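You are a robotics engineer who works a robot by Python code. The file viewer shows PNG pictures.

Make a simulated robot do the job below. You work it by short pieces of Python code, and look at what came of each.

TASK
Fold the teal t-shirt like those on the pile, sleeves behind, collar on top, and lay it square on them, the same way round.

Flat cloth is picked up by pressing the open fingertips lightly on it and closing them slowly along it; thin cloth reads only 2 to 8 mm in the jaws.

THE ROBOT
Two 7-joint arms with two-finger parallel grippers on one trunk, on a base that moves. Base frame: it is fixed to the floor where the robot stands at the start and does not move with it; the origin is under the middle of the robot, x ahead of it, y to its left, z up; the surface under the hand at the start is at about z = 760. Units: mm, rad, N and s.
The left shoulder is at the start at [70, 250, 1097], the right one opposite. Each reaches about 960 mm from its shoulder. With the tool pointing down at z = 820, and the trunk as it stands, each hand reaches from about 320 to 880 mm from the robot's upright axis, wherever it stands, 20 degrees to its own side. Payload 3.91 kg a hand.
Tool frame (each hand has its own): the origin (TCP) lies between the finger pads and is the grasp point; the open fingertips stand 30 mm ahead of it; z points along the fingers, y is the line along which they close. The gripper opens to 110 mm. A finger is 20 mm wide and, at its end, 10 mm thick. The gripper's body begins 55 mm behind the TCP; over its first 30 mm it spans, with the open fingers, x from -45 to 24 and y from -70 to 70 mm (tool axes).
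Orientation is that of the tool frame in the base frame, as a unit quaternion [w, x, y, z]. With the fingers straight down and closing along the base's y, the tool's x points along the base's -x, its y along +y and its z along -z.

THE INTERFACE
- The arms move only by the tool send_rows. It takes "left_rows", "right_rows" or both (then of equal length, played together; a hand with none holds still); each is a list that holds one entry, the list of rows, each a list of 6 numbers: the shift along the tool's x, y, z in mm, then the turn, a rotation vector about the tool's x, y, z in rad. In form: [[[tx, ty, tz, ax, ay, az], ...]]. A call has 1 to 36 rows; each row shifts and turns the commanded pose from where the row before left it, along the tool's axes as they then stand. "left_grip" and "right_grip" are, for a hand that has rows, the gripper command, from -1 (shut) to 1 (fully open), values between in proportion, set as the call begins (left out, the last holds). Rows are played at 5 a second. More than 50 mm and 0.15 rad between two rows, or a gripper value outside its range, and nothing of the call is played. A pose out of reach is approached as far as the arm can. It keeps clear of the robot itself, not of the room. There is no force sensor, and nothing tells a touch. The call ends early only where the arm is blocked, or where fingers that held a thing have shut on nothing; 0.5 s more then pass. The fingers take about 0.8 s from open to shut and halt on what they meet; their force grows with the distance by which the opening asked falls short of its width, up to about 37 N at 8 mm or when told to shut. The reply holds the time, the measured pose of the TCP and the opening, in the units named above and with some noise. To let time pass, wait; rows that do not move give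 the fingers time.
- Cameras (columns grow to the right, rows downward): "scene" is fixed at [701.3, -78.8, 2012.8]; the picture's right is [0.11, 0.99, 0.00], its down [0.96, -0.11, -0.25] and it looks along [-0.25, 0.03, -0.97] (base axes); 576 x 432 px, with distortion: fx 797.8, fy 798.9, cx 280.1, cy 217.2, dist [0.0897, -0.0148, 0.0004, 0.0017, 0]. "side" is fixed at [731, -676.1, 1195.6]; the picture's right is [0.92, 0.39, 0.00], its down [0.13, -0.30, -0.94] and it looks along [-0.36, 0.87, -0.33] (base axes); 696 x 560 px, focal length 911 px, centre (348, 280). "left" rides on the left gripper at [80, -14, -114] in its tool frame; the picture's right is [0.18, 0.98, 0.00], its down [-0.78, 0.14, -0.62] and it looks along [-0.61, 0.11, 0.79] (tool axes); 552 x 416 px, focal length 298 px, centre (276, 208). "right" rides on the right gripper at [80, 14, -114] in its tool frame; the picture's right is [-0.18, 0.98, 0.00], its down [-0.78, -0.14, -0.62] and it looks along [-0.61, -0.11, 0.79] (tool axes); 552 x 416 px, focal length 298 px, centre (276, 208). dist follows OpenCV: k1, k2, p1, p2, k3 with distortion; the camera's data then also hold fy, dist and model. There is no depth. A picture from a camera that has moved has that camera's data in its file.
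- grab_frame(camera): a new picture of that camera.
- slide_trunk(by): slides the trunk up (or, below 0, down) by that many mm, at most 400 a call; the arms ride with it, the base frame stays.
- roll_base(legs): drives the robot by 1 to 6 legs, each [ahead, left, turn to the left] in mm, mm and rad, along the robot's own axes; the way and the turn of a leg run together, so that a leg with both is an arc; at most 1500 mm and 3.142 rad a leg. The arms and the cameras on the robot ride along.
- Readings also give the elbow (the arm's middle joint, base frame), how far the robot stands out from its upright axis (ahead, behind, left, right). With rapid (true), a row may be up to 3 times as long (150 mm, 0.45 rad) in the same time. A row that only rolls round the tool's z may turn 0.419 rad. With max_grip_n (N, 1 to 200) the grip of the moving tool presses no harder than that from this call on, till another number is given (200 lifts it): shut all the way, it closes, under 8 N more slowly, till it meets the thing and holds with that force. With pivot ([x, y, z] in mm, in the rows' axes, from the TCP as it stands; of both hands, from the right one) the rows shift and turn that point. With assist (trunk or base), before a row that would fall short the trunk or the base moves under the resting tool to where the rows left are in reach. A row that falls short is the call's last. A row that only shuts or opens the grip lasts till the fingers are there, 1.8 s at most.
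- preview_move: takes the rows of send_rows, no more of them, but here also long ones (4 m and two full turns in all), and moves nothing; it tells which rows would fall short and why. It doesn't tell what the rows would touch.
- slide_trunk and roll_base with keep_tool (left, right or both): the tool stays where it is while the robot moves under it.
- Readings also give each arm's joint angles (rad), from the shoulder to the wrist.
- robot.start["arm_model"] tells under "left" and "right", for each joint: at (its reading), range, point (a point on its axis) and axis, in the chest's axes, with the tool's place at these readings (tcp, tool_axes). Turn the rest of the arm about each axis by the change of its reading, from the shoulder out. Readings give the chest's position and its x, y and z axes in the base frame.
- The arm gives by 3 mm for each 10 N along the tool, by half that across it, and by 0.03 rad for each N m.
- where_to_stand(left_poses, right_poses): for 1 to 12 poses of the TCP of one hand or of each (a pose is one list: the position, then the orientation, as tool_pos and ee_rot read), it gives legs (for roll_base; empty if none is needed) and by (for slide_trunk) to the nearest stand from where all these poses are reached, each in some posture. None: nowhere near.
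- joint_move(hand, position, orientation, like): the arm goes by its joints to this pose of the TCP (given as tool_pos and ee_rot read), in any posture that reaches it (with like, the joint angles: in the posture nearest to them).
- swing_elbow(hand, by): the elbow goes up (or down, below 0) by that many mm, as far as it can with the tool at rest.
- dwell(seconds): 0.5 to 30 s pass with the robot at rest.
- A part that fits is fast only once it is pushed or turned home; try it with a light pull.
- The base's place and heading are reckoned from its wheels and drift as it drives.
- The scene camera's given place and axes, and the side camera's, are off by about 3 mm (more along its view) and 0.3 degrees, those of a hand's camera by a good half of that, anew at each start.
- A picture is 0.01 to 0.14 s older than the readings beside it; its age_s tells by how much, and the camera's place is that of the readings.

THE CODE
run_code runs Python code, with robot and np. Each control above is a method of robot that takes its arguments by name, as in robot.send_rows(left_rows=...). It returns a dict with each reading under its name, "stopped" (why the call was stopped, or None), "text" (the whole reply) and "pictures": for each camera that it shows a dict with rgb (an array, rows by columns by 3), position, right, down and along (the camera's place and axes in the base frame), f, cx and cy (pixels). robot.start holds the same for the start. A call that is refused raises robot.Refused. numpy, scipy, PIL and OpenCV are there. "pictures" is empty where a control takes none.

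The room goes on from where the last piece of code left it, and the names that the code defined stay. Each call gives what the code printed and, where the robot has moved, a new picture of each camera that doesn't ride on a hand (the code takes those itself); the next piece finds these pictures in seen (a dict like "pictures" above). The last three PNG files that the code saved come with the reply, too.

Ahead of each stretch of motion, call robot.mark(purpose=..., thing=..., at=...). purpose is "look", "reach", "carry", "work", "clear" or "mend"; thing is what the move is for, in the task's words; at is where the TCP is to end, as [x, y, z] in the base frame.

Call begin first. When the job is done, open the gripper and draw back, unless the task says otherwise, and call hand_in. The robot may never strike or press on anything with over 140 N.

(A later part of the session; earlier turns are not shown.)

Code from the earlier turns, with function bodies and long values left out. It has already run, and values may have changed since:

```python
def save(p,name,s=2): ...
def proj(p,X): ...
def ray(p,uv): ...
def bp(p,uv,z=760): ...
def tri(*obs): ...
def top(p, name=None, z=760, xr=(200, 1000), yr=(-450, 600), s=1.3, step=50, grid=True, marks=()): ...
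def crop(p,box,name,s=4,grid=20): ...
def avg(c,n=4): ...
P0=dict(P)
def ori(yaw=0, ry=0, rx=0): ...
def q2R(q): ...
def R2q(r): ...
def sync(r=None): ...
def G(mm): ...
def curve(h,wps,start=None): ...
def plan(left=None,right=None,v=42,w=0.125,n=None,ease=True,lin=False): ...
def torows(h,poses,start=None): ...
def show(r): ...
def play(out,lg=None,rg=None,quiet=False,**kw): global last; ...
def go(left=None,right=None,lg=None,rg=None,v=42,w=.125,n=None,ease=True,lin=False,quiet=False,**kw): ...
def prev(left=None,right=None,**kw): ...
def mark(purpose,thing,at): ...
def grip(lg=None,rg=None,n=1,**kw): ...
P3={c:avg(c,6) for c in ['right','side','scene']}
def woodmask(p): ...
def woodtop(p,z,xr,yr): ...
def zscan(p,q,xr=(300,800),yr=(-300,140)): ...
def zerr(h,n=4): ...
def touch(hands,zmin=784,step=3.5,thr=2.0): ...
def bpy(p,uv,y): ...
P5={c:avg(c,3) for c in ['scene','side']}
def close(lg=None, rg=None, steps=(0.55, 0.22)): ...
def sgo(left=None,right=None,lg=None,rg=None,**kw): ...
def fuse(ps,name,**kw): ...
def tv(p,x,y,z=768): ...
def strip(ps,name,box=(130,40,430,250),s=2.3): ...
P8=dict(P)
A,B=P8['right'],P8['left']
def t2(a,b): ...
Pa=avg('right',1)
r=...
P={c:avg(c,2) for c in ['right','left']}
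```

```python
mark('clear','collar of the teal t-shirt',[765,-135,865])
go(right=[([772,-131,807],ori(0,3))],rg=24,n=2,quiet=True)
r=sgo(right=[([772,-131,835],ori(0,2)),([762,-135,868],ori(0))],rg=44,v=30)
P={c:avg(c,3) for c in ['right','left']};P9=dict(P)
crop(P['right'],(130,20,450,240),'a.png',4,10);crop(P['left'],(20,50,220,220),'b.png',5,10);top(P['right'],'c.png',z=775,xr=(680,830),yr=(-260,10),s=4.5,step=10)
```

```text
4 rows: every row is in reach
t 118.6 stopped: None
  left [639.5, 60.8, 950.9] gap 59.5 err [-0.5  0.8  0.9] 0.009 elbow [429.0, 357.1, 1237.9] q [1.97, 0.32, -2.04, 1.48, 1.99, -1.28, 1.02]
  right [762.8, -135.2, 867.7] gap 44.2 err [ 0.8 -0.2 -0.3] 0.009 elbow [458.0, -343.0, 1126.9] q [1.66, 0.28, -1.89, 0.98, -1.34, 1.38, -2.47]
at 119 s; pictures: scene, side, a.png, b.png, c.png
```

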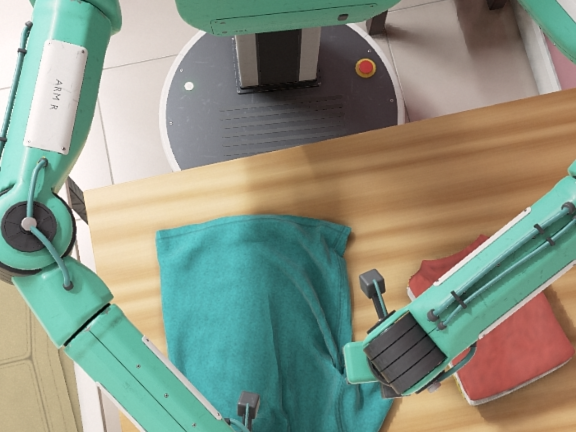

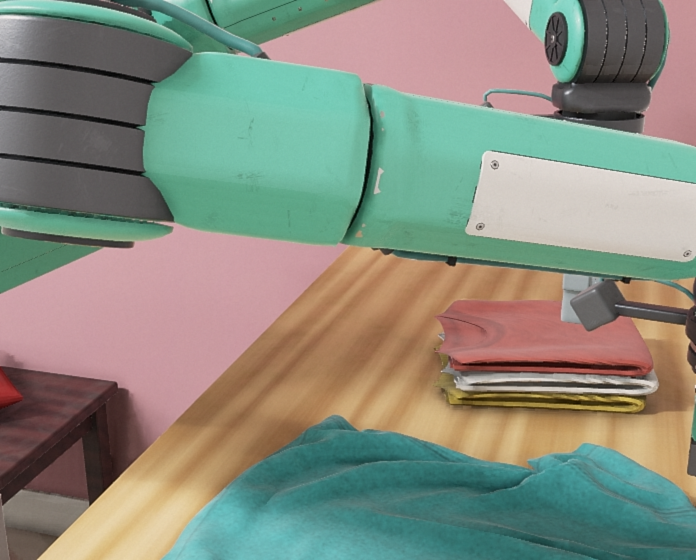

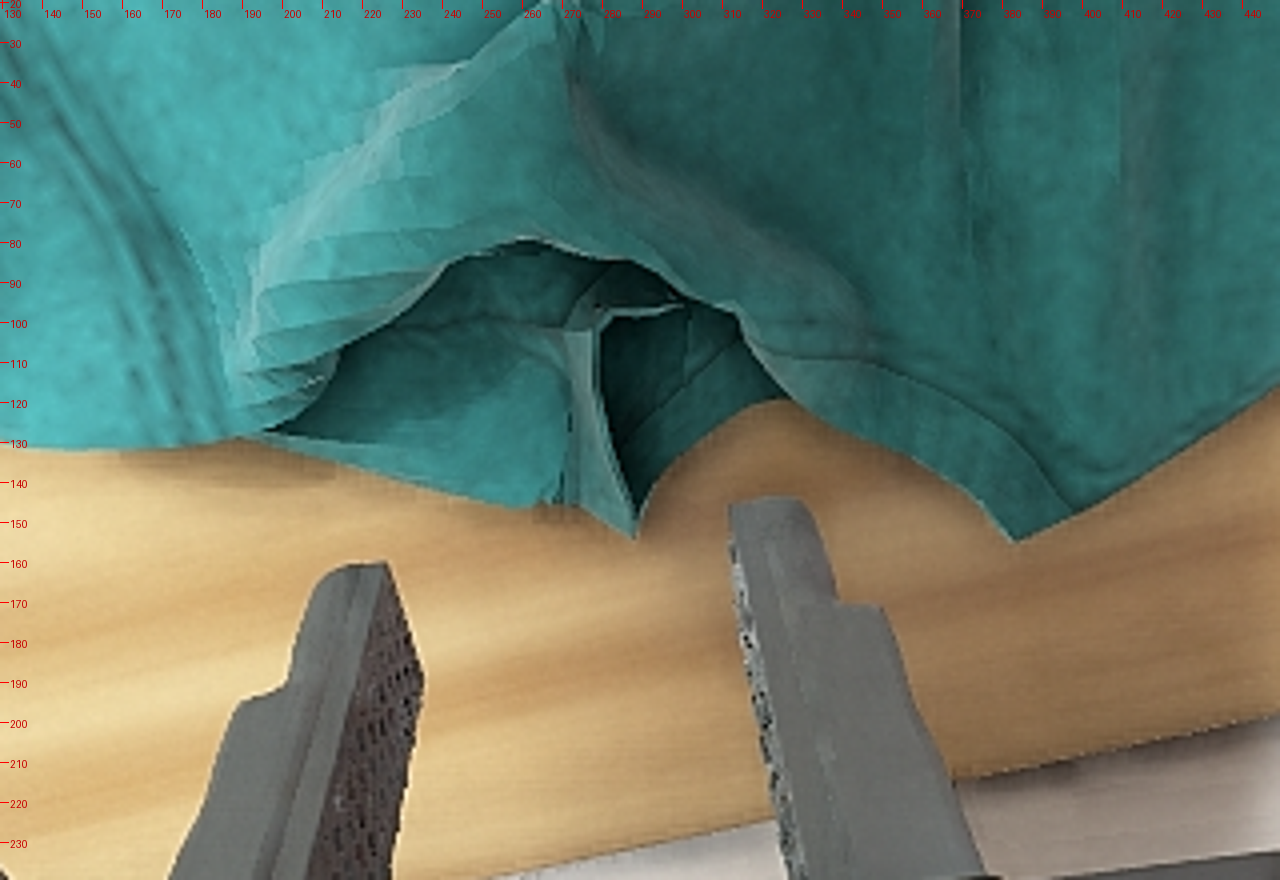

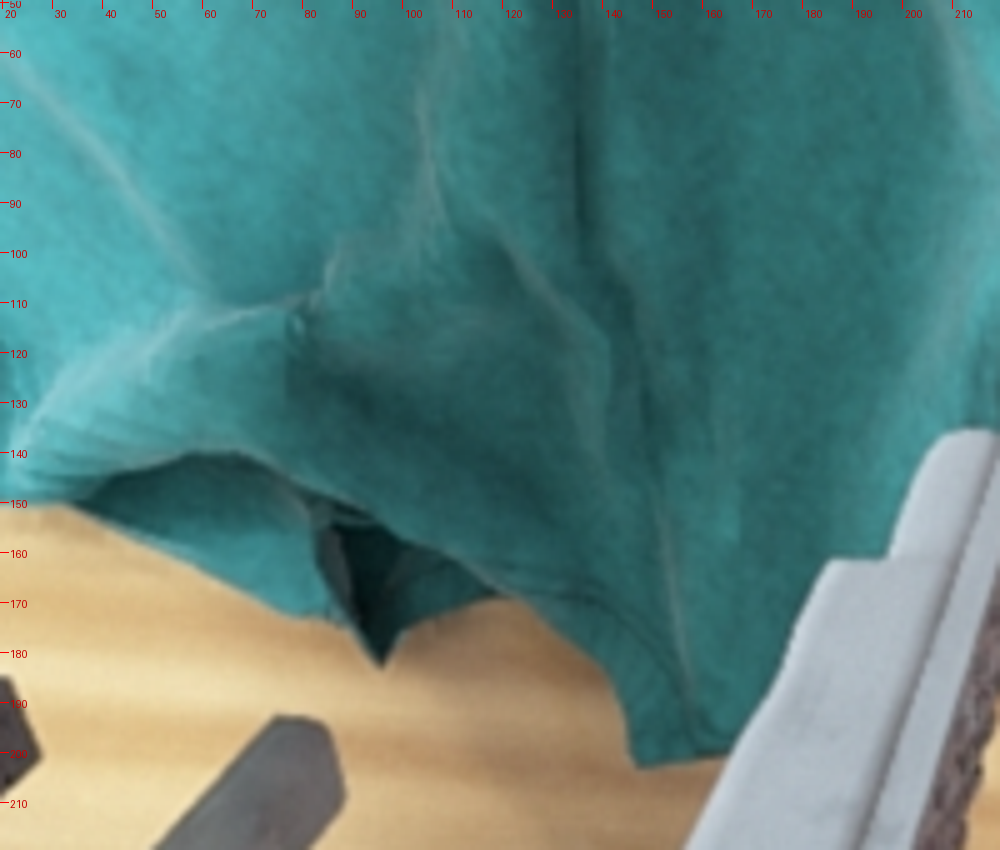

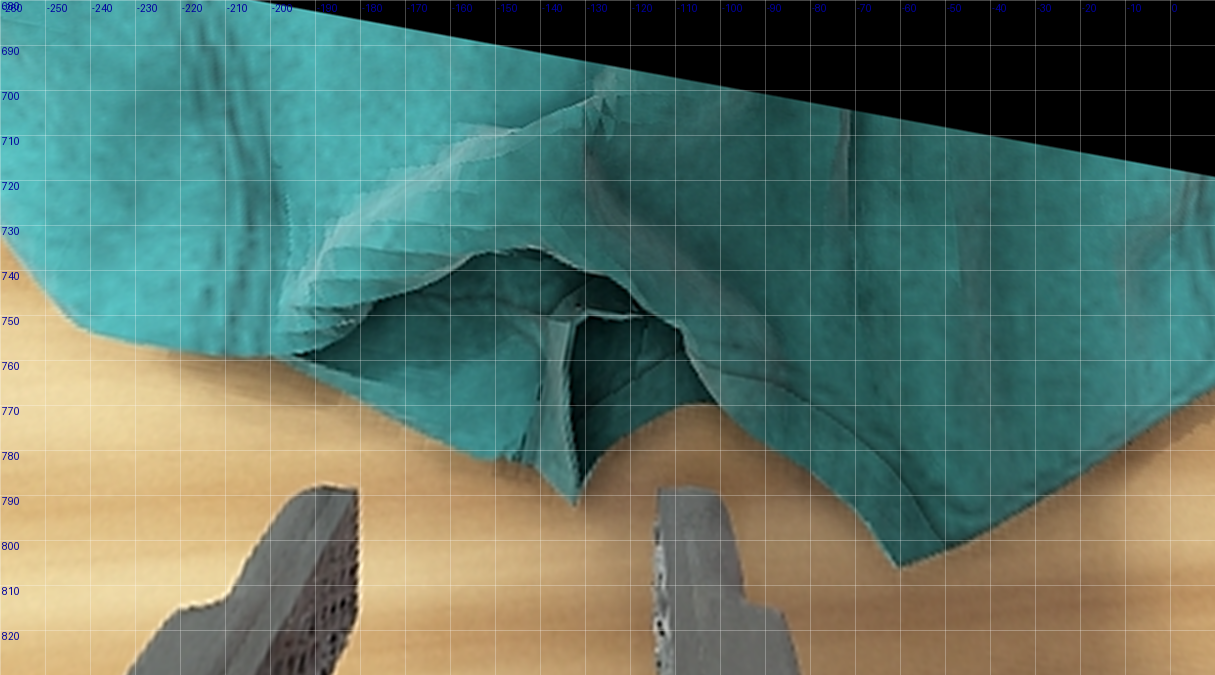

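```python
mark('reach','collar of the teal t-shirt',[751,-139,797])
r=sgo(right=[([762,-139,835],ori(-88)),([758,-139,808],ori(-88)),([751,-139,798],ori(-88))],rg=30,v=20,w=.145)
P={c:avg(c,3) for c in ['right','left']}
crop(P['right'],(150,60,420,250),'a.png',4.5,10);crop(P['left'],(20,70,190,210),'b.png',7,10)
```

```text
14 rows: every row is in reach
t 121.8 stopped: None
  left [639.3, 60.7, 951.1] gap 59.5 err [-0.7  0.7  1.1] 0.009 elbow [429.0, 357.1, 1236.9] q [1.97, 0.32, -2.03, 1.48, 1.99, -1.29, 1.02]
  right [751.8, -139.6, 797.8] gap 30.1 err [ 0.8 -0.6 -0.2] 0.003 elbow [460.0, -341.0, 1110.9] q [1.63, 0.27, -2.04, 1.01, -1.27, 1.23, -0.94]
at 122 s; pictures: scene, side, a.png, b.png
```

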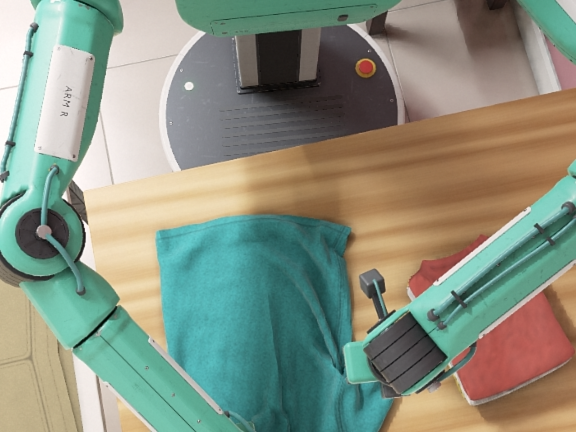

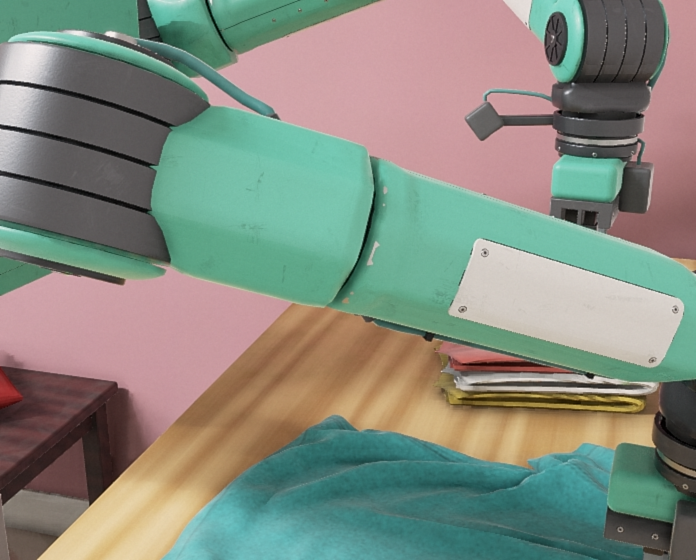

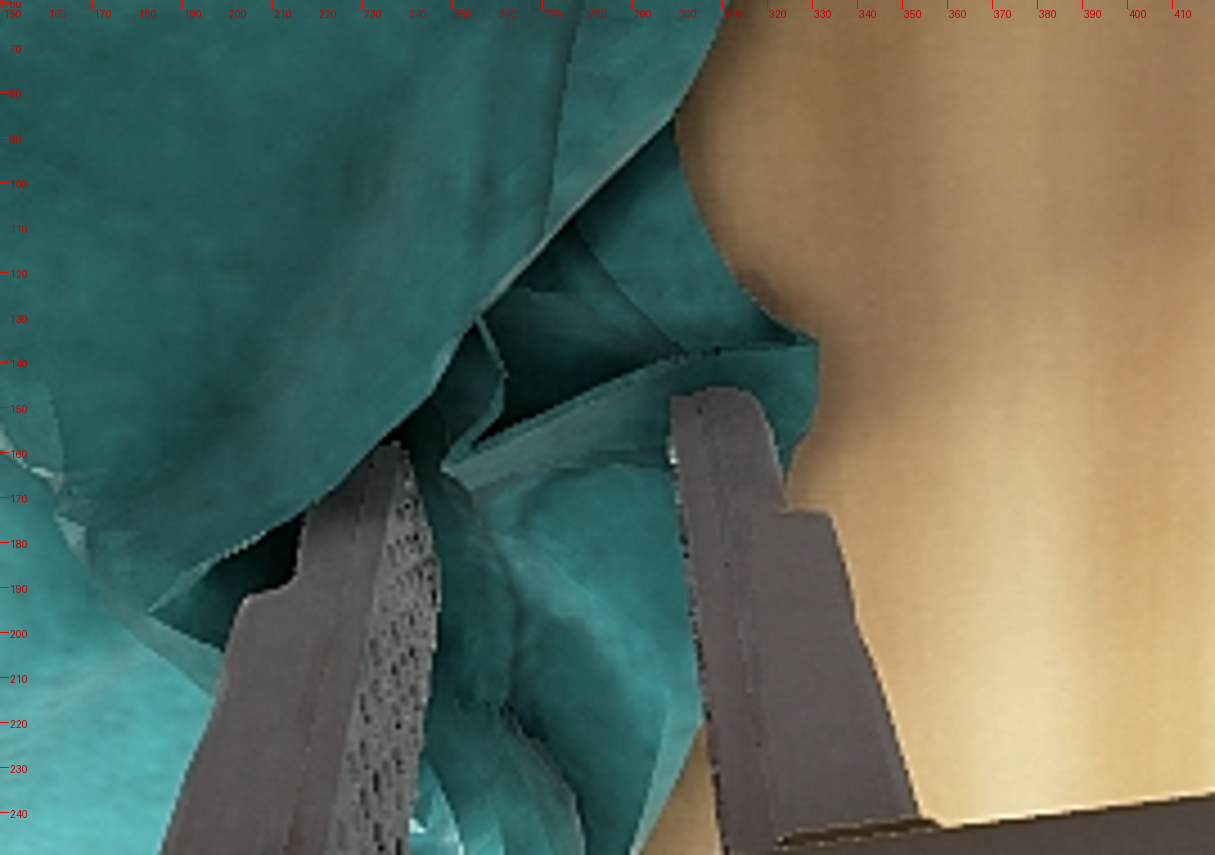

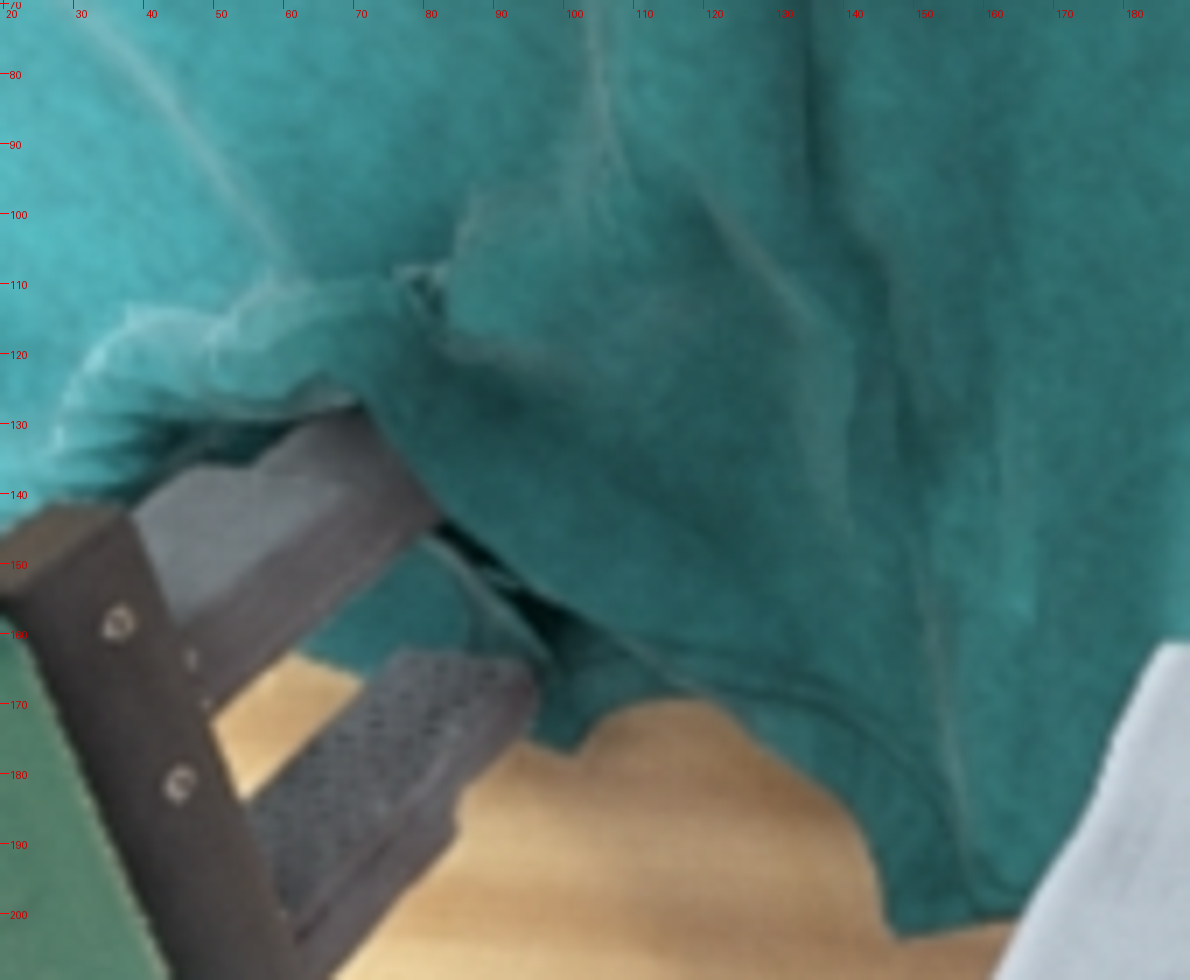

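```python
go(right=[([749,-139,797],ori(-88))],rg=16,n=2,quiet=True)
r=go(right=[([748,-139,797],ori(-88))],rg=0,n=3)
Pa=avg('right',1)
if r['right_finger_gap']>0.7:
    mark('work','collar of the teal t-shirt (draw it out)',[800,-148,806])
    r=sgo(right=[([757,-141,818],ori(-88)),([780,-145,822],ori(-90)),([798,-149,807],ori(-92,2))],v=16)
P={c:avg(c,2) for c in ['right','left']}
strip([Pa,P['right']],'a.png',(130,0,430,250));crop(P['left'],(20,50,220,220),'b.png',5,10)
```

```text
t 124.1 stopped: None
  left [639.4, 60.7, 951.0] gap 59.5 err [-0.6  0.7  1. ] 0.009 elbow [429.0, 357.0, 1235.9] q [1.97, 0.32, -2.03, 1.48, 1.99, -1.29, 1.02]
  right [749.1, -139.8, 796.8] gap 2.2 err [ 1.1 -0.8 -0.2] 0.008 elbow [459.0, -343.9, 1111.9] q [1.64, 0.28, -2.04, 1.03, -1.28, 1.22, -0.92]
6 rows: every row is in reach
t 125.7 stopped: None
  left [639.3, 60.7, 951.0] gap 59.5 err [-0.7  0.7  1. ] 0.009 elbow [429.0, 357.1, 1237.1] q [1.97, 0.32, -2.03, 1.48, 1.99, -1.29, 1.02]
  right [799.1, -149.9, 806.7] gap 2.2 err [ 1.1 -0.9 -0.3] 0.006 elbow [468.0, -292.2, 1086.9] q [1.57, 0.15, -1.99, 0.65, -1.22, 1.34, -1.08]
at 126 s; pictures: scene, side, a.png, b.png
```

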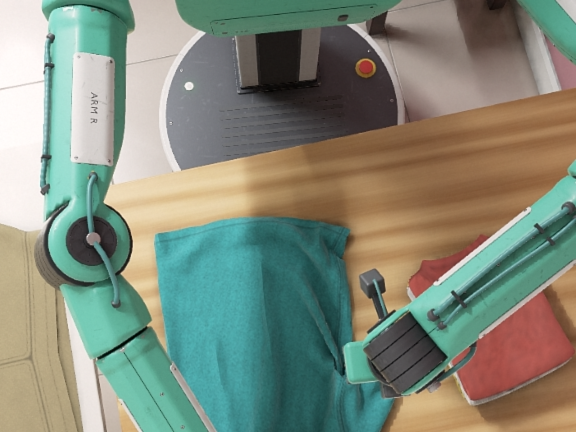

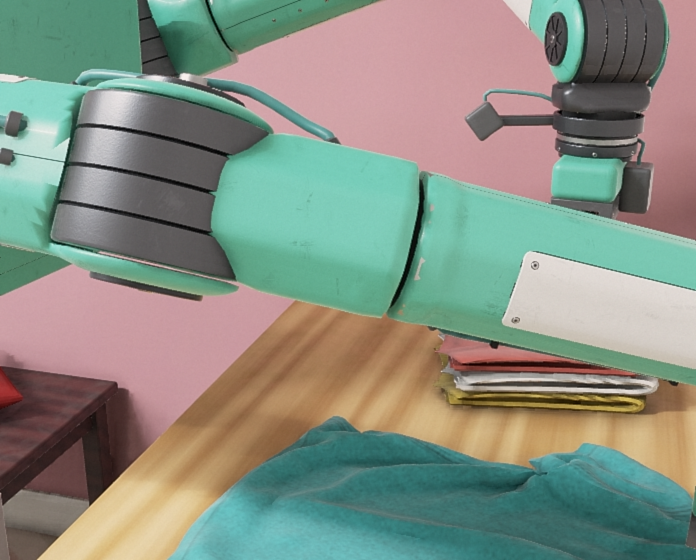

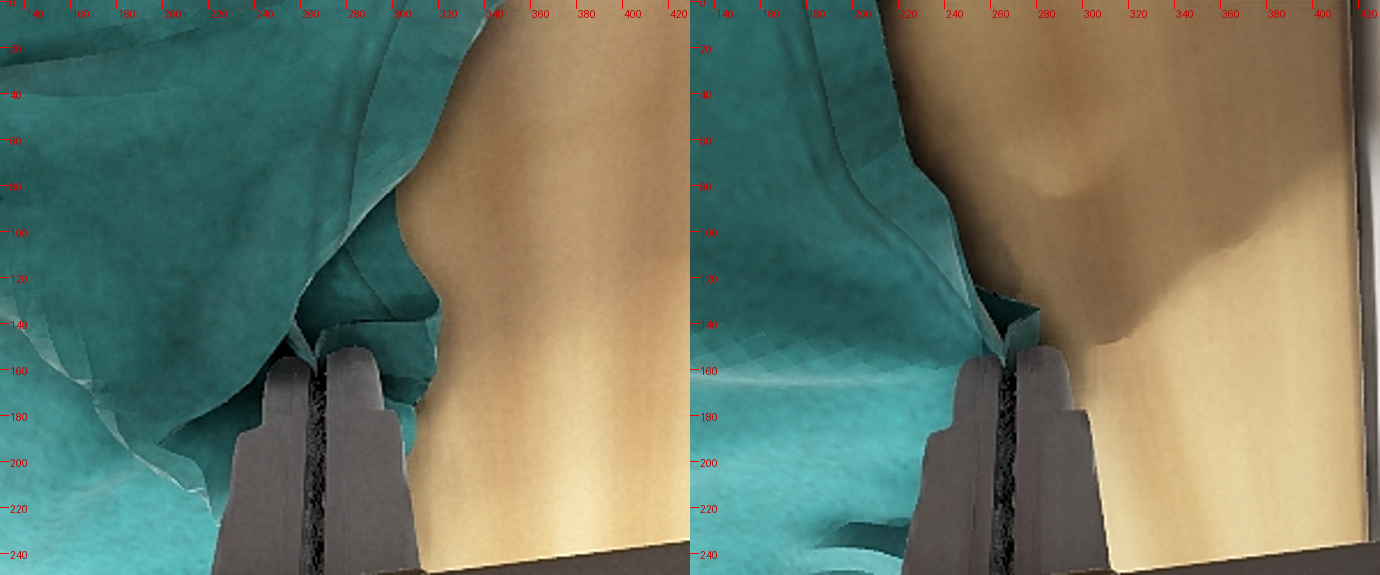

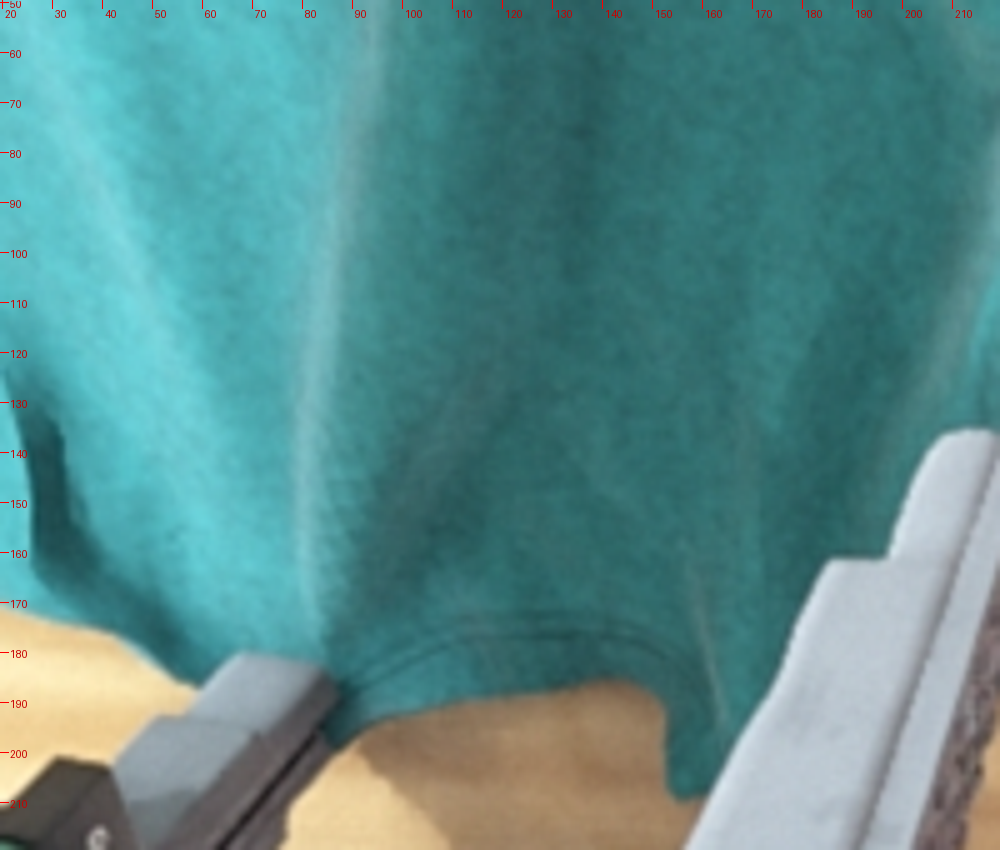

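```python
mark('reach','right sleeve of the teal t-shirt',[665,-235,950])
go(right=[([799,-149,808],ori(-92,2))],rg=22,n=2,quiet=True)
r=sgo(right=[([800,-150,845],ori(-86)),([740,-200,920],ori(-45)),([665,-235,950],ori(0))],rg=56,w=.145)
P={c:avg(c,4) for c in ['right','left','scene']};P10=dict(P)
top(P['right'],'a.png',z=770,xr=(560,840),yr=(-330,100),s=3,step=20);top(P['left'],'b.png',z=770,xr=(560,840),yr=(-230,200),s=3,step=20);top(P['scene'],'c.png',z=768,xr=(330,760),yr=(-330,220),s=2.2,step=20)
```

```text
13 rows: every row is in reach
t 129.5 stopped: None
  left [639.3, 60.0, 951.3] gap 59.5 err [-0.7 -0.   1.3] 0.009 elbow [429.0, 357.1, 1237.1] q [1.97, 0.32, -2.04, 1.48, 1.99, -1.29, 1.02]
  right [664.9, -235.8, 949.3] gap 56.0 err [-0.1 -0.8 -0.7] 0.007 elbow [385.0, -480.0, 1187.1] q [1.87, 0.66, -1.91, 1.5, -1.33, 1.43, -2.36]
at 130 s; pictures: scene, side, a.png, b.png, c.png
```

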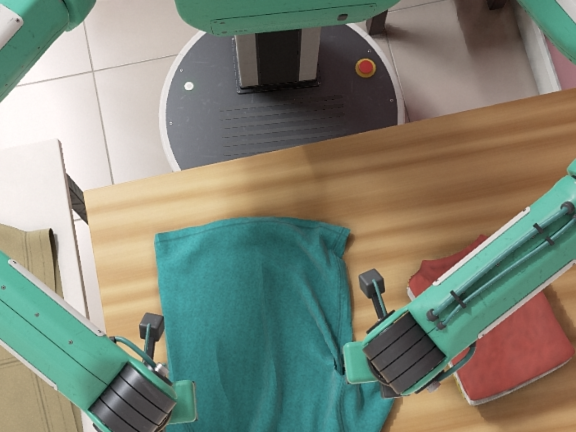

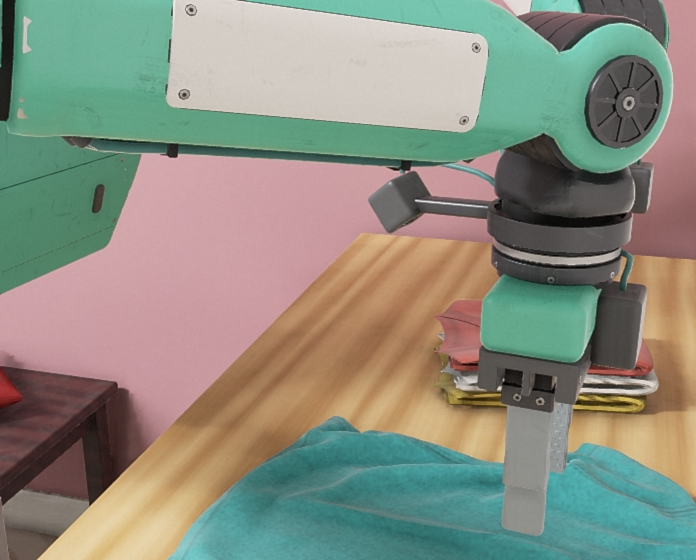

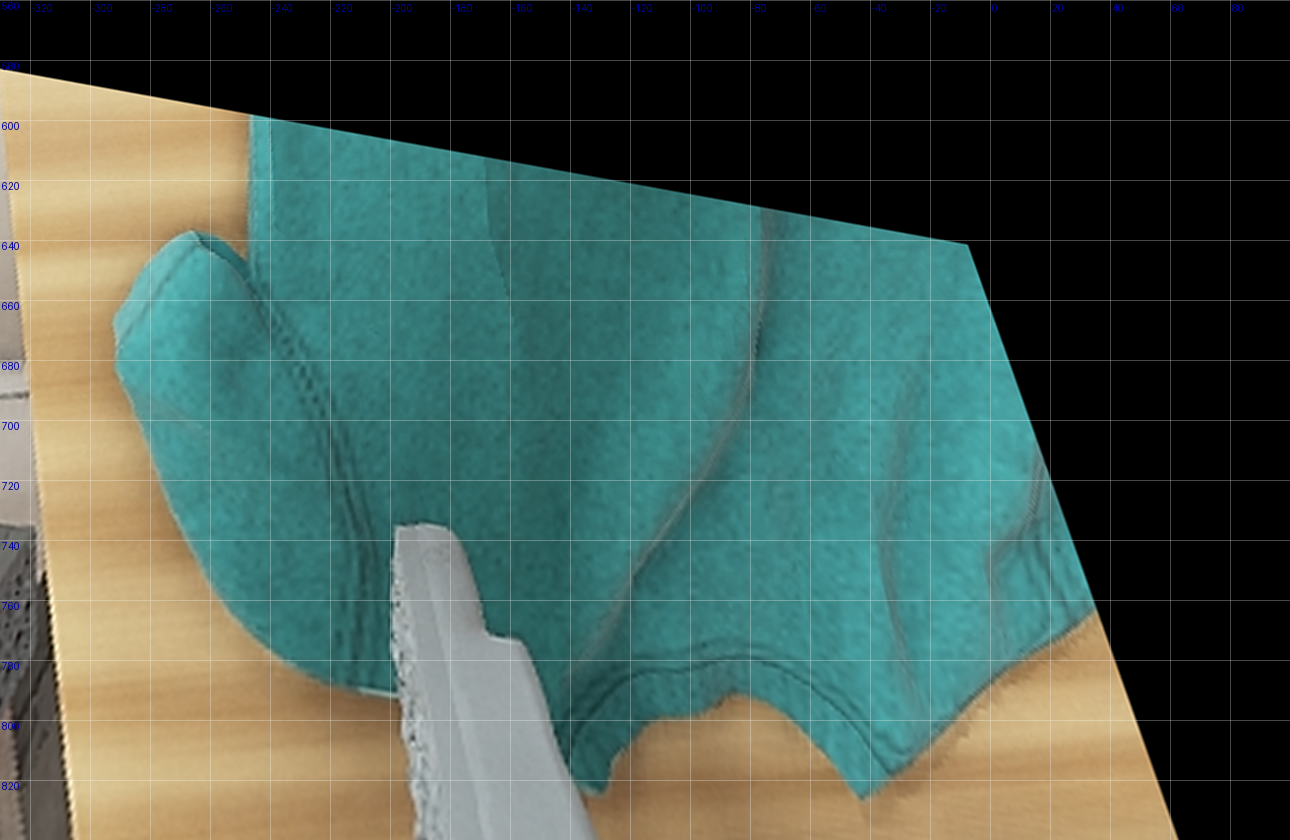

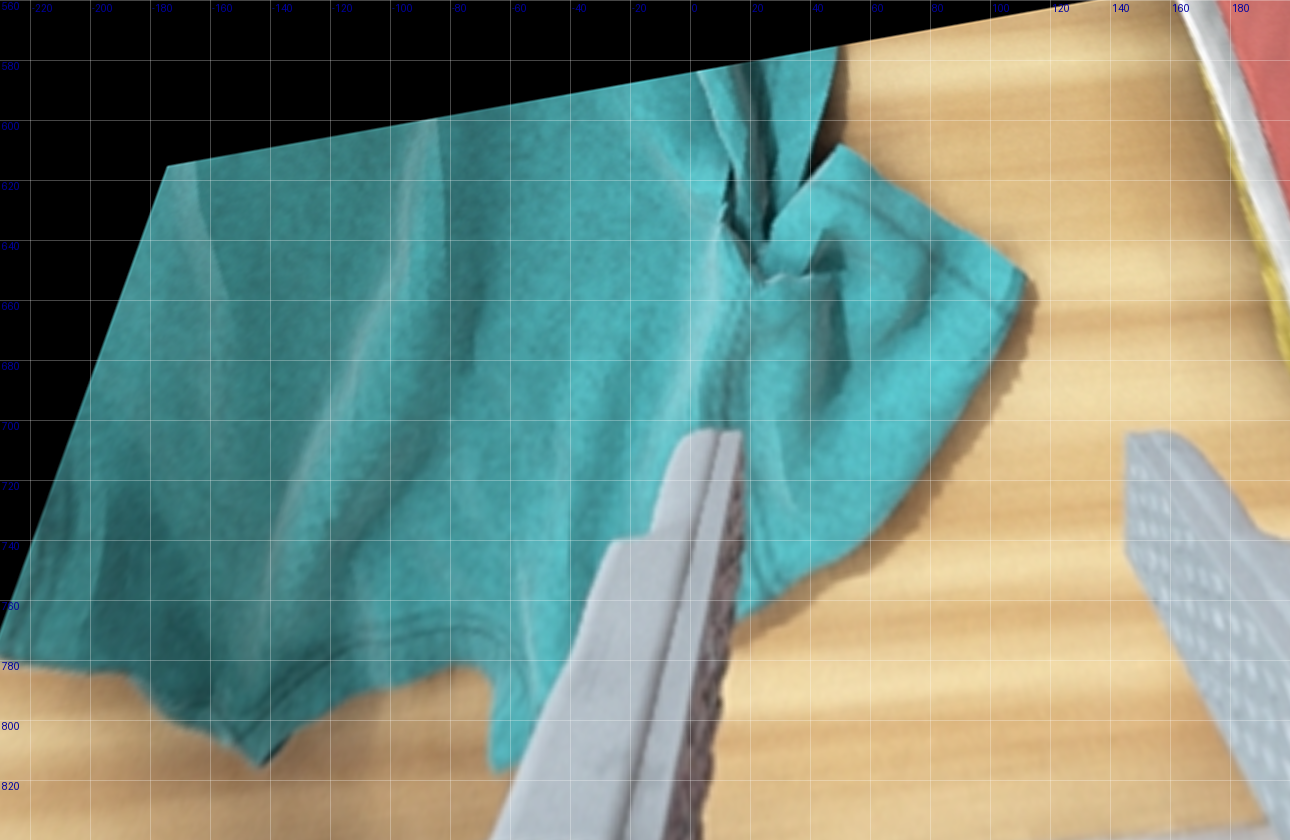

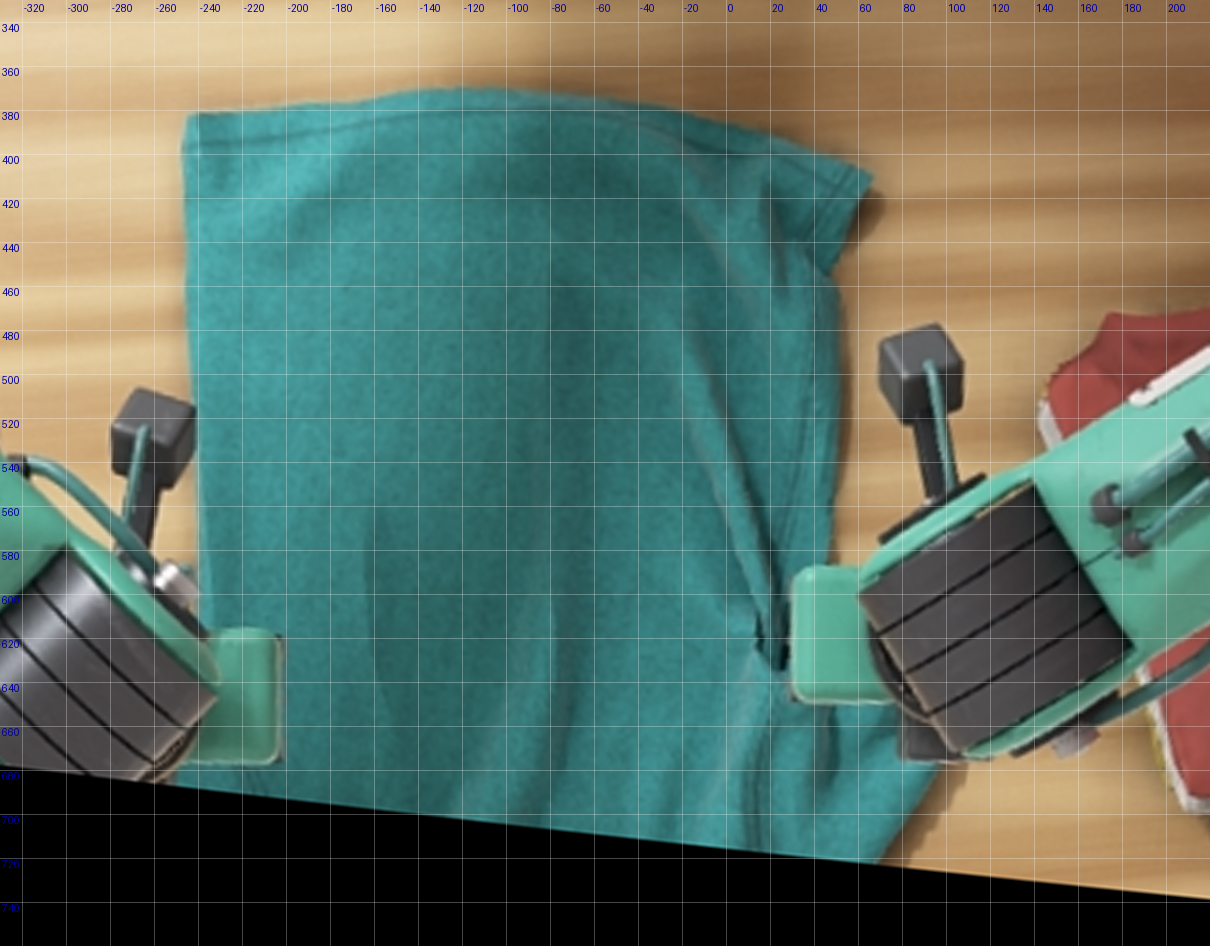

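```python
top(P3['scene'],'a.png',z=820,xr=(430,730),yr=(110,400),s=3.6,step=10)
top(P0['left'],'b.png',z=820,xr=(430,730),yr=(110,400),s=3.6,step=10)
crop(P5['side'],(420,285,680,425),'c.png',5,10)
```

```text
at 130 s; pictures: a.png, b.png, c.png
```

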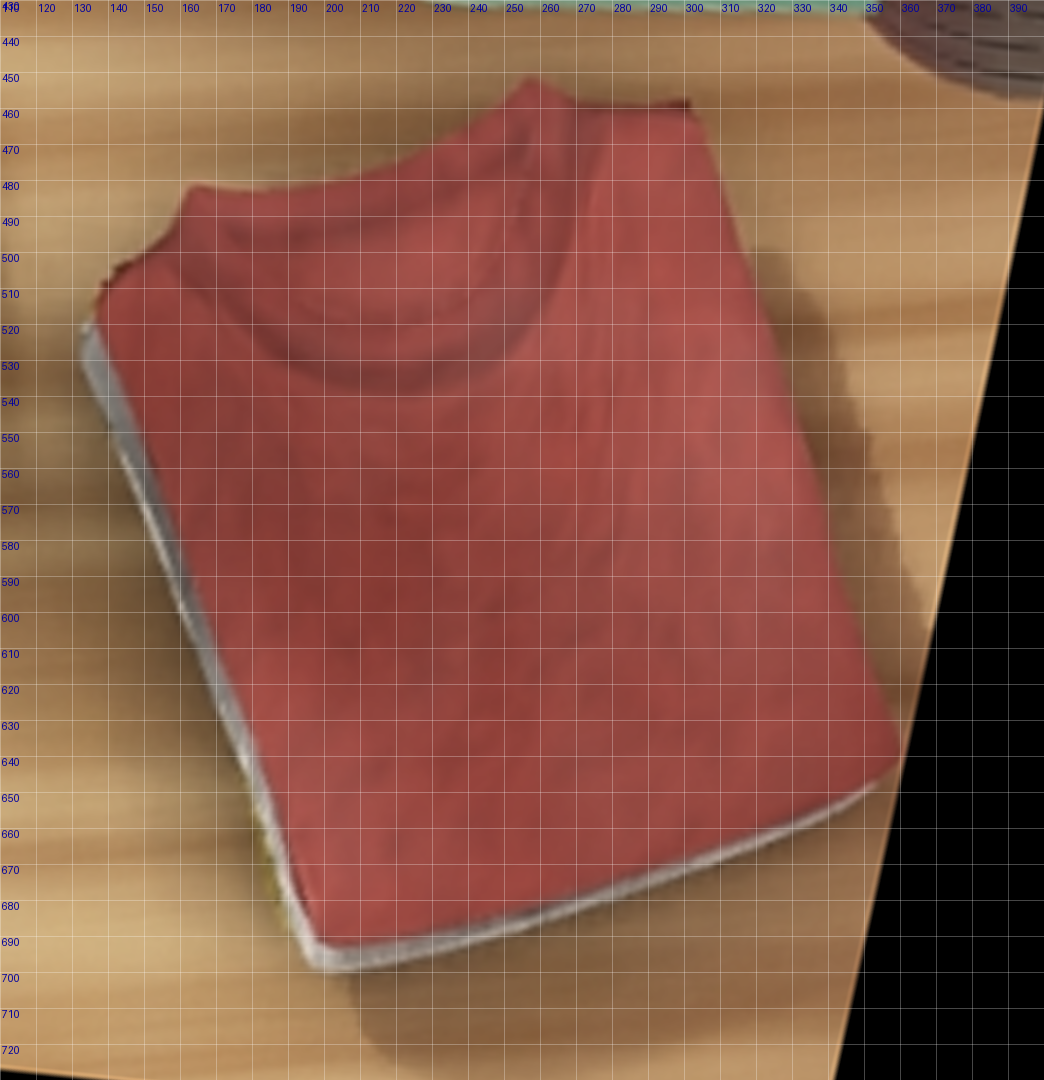

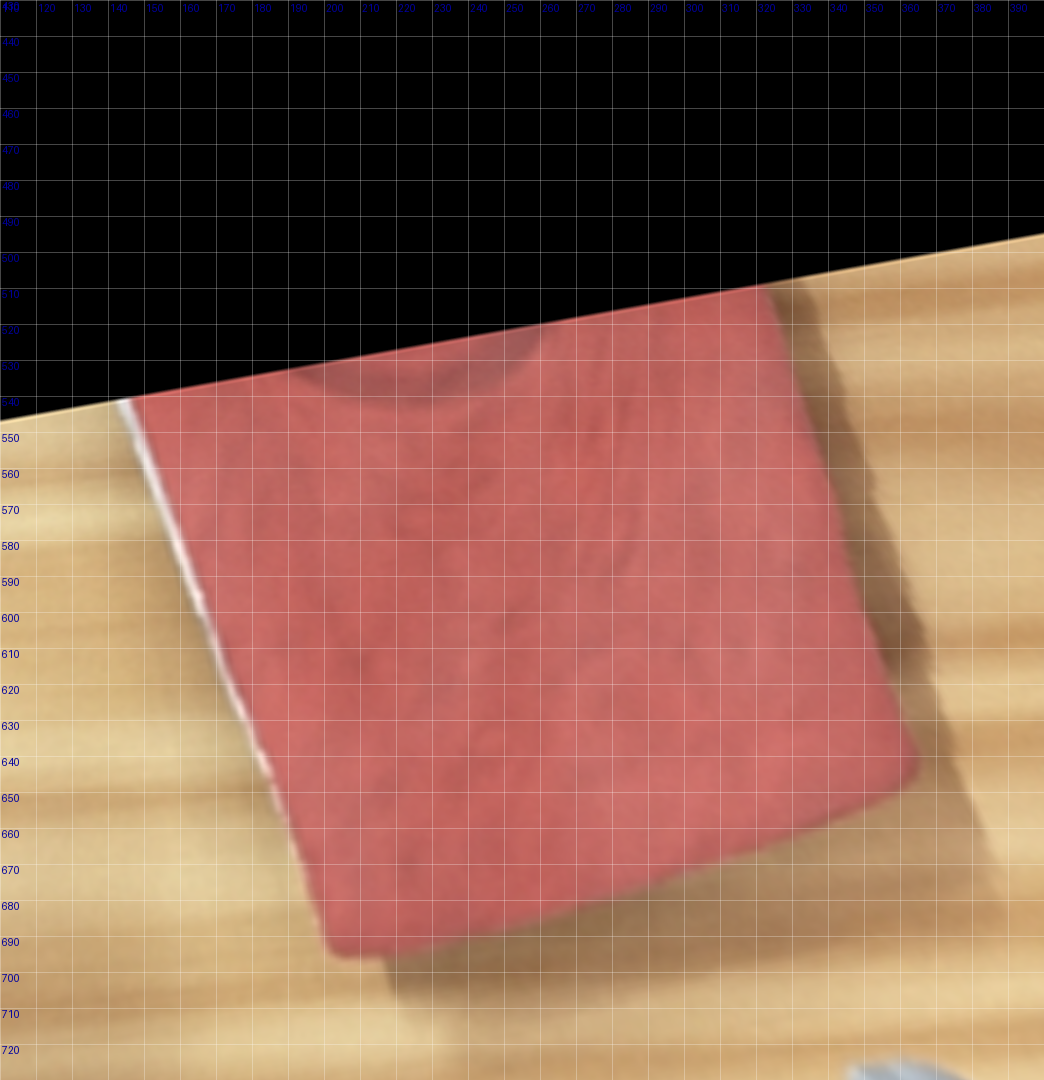

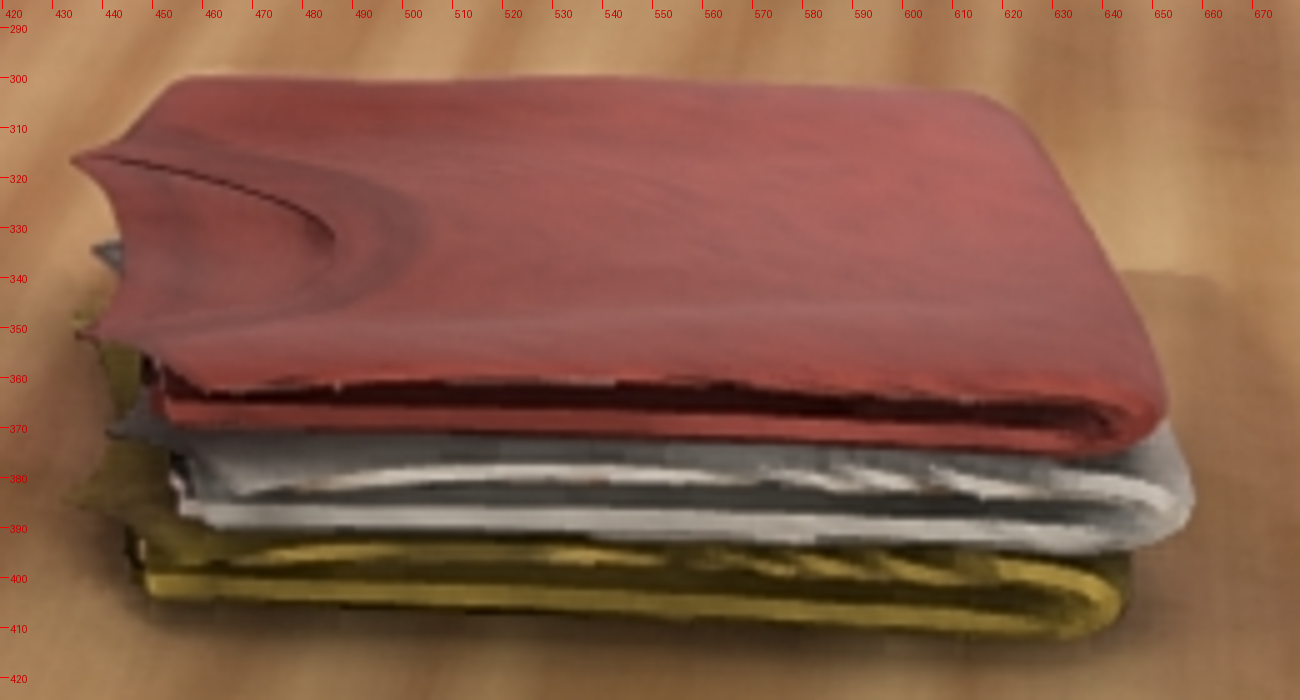

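```python
def tip(p,r): return (np.array(p,float)-30*r.apply([0,0,1.]),r)
mark('reach','right sleeve and hem corner of the teal t-shirt',[680,-284,794])
r=sgo(left=[([500,-60,930],ori(0)),([402,-236,862],ori(0))],right=[([672,-260,915],ori(0)),([680,-282,862],ori(0))],lg=36,rg=36,v=42)
P={c:avg(c,3) for c in ['right','left']};P11=dict(P)
top(P['right'],'a.png',z=770,xr=(610,780),yr=(-340,-170),s=4.5,step=10);top(P['left'],'b.png',z=768,xr=(335,500),yr=(-310,-130),s=4.5,step=10)
```

```text
11 rows: every row is in reach
t 132.8 stopped: None
  left [401.8, -236.5, 863.2] gap 36.5 err [-0.2 -0.5  1.2] 0.006 elbow [427.9, 106.0, 1202.0] q [1.88, -0.32, -1.93, 1.52, 1.91, -1.14, 1.72]
  right [679.5, -282.8, 861.5] gap 36.2 err [-0.5 -0.8 -0.5] 0.006 elbow [385.0, -493.9, 1142.9] q [1.74, 0.7, -1.95, 1.44, -1.41, 1.32, -2.45]
at 133 s; pictures: scene, side, a.png, b.png
```

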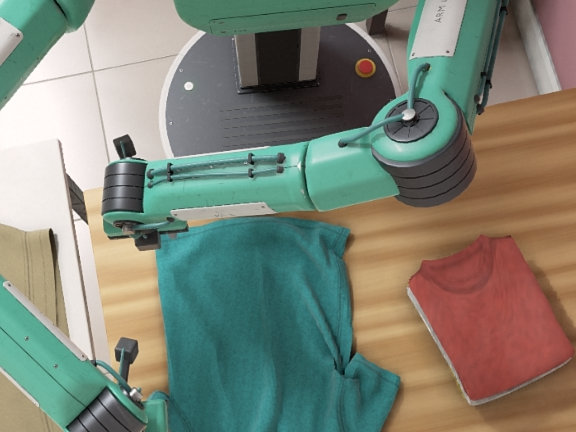

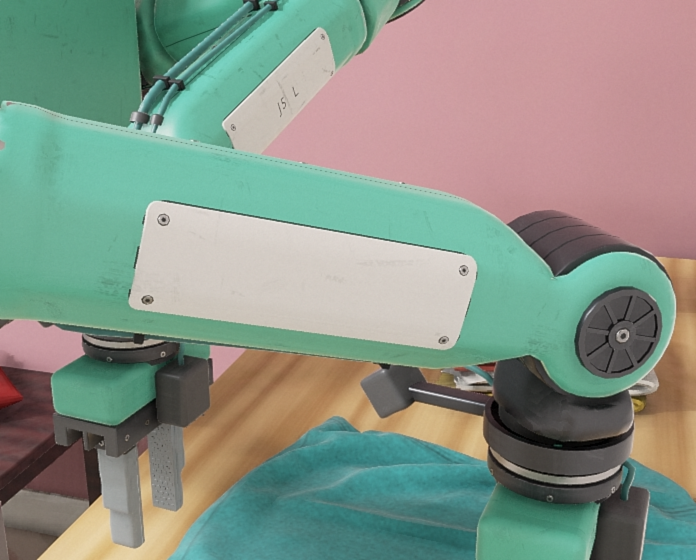

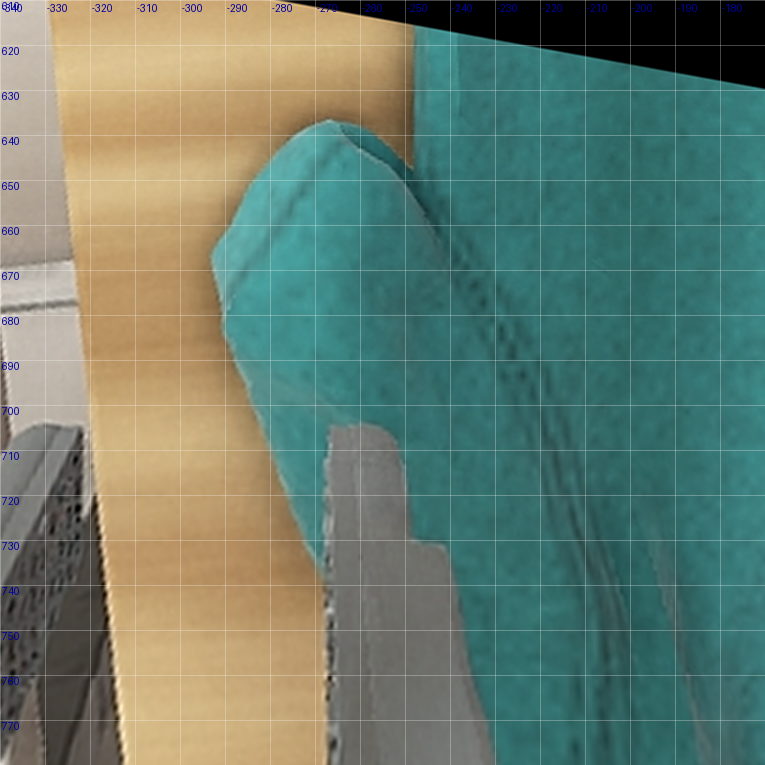

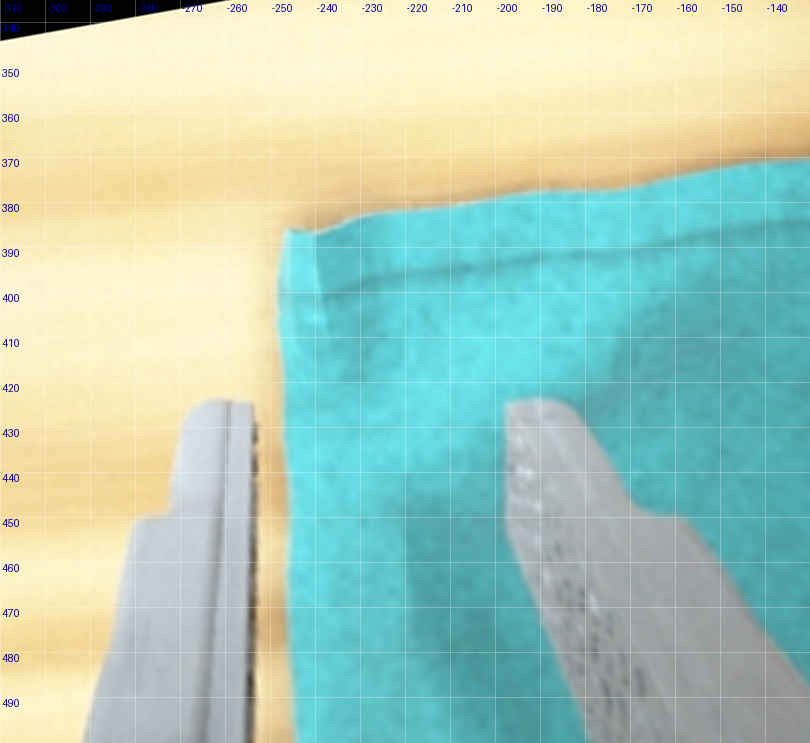

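```python
r=sgo(left=[([400,-241,825],ori(0)),([400,-241,793],ori(0))],right=[([676,-283,825],ori(0)),([676,-283,794],ori(0))],v=26)
P={c:avg(c,1) for c in ['right','left']}
strip([P['right'],P['left']],'a.png')
```

```text
4 rows: every row is in reach
t 134.1 stopped: None
  left [400.2, -241.1, 794.4] gap 36.5 err [ 0.2 -0.1  1.4] 0.007 elbow [441.1, 103.0, 1123.9] q [1.67, -0.33, -1.94, 1.48, 1.71, -1.18, 1.76]
  right [676.1, -283.8, 796.3] gap 35.8 err [ 0.1 -0.8  2.3] 0.006 elbow [391.0, -489.0, 1113.9] q [1.66, 0.68, -2.0, 1.42, -1.45, 1.21, -2.44]
at 134 s; pictures: scene, side, a.png
```

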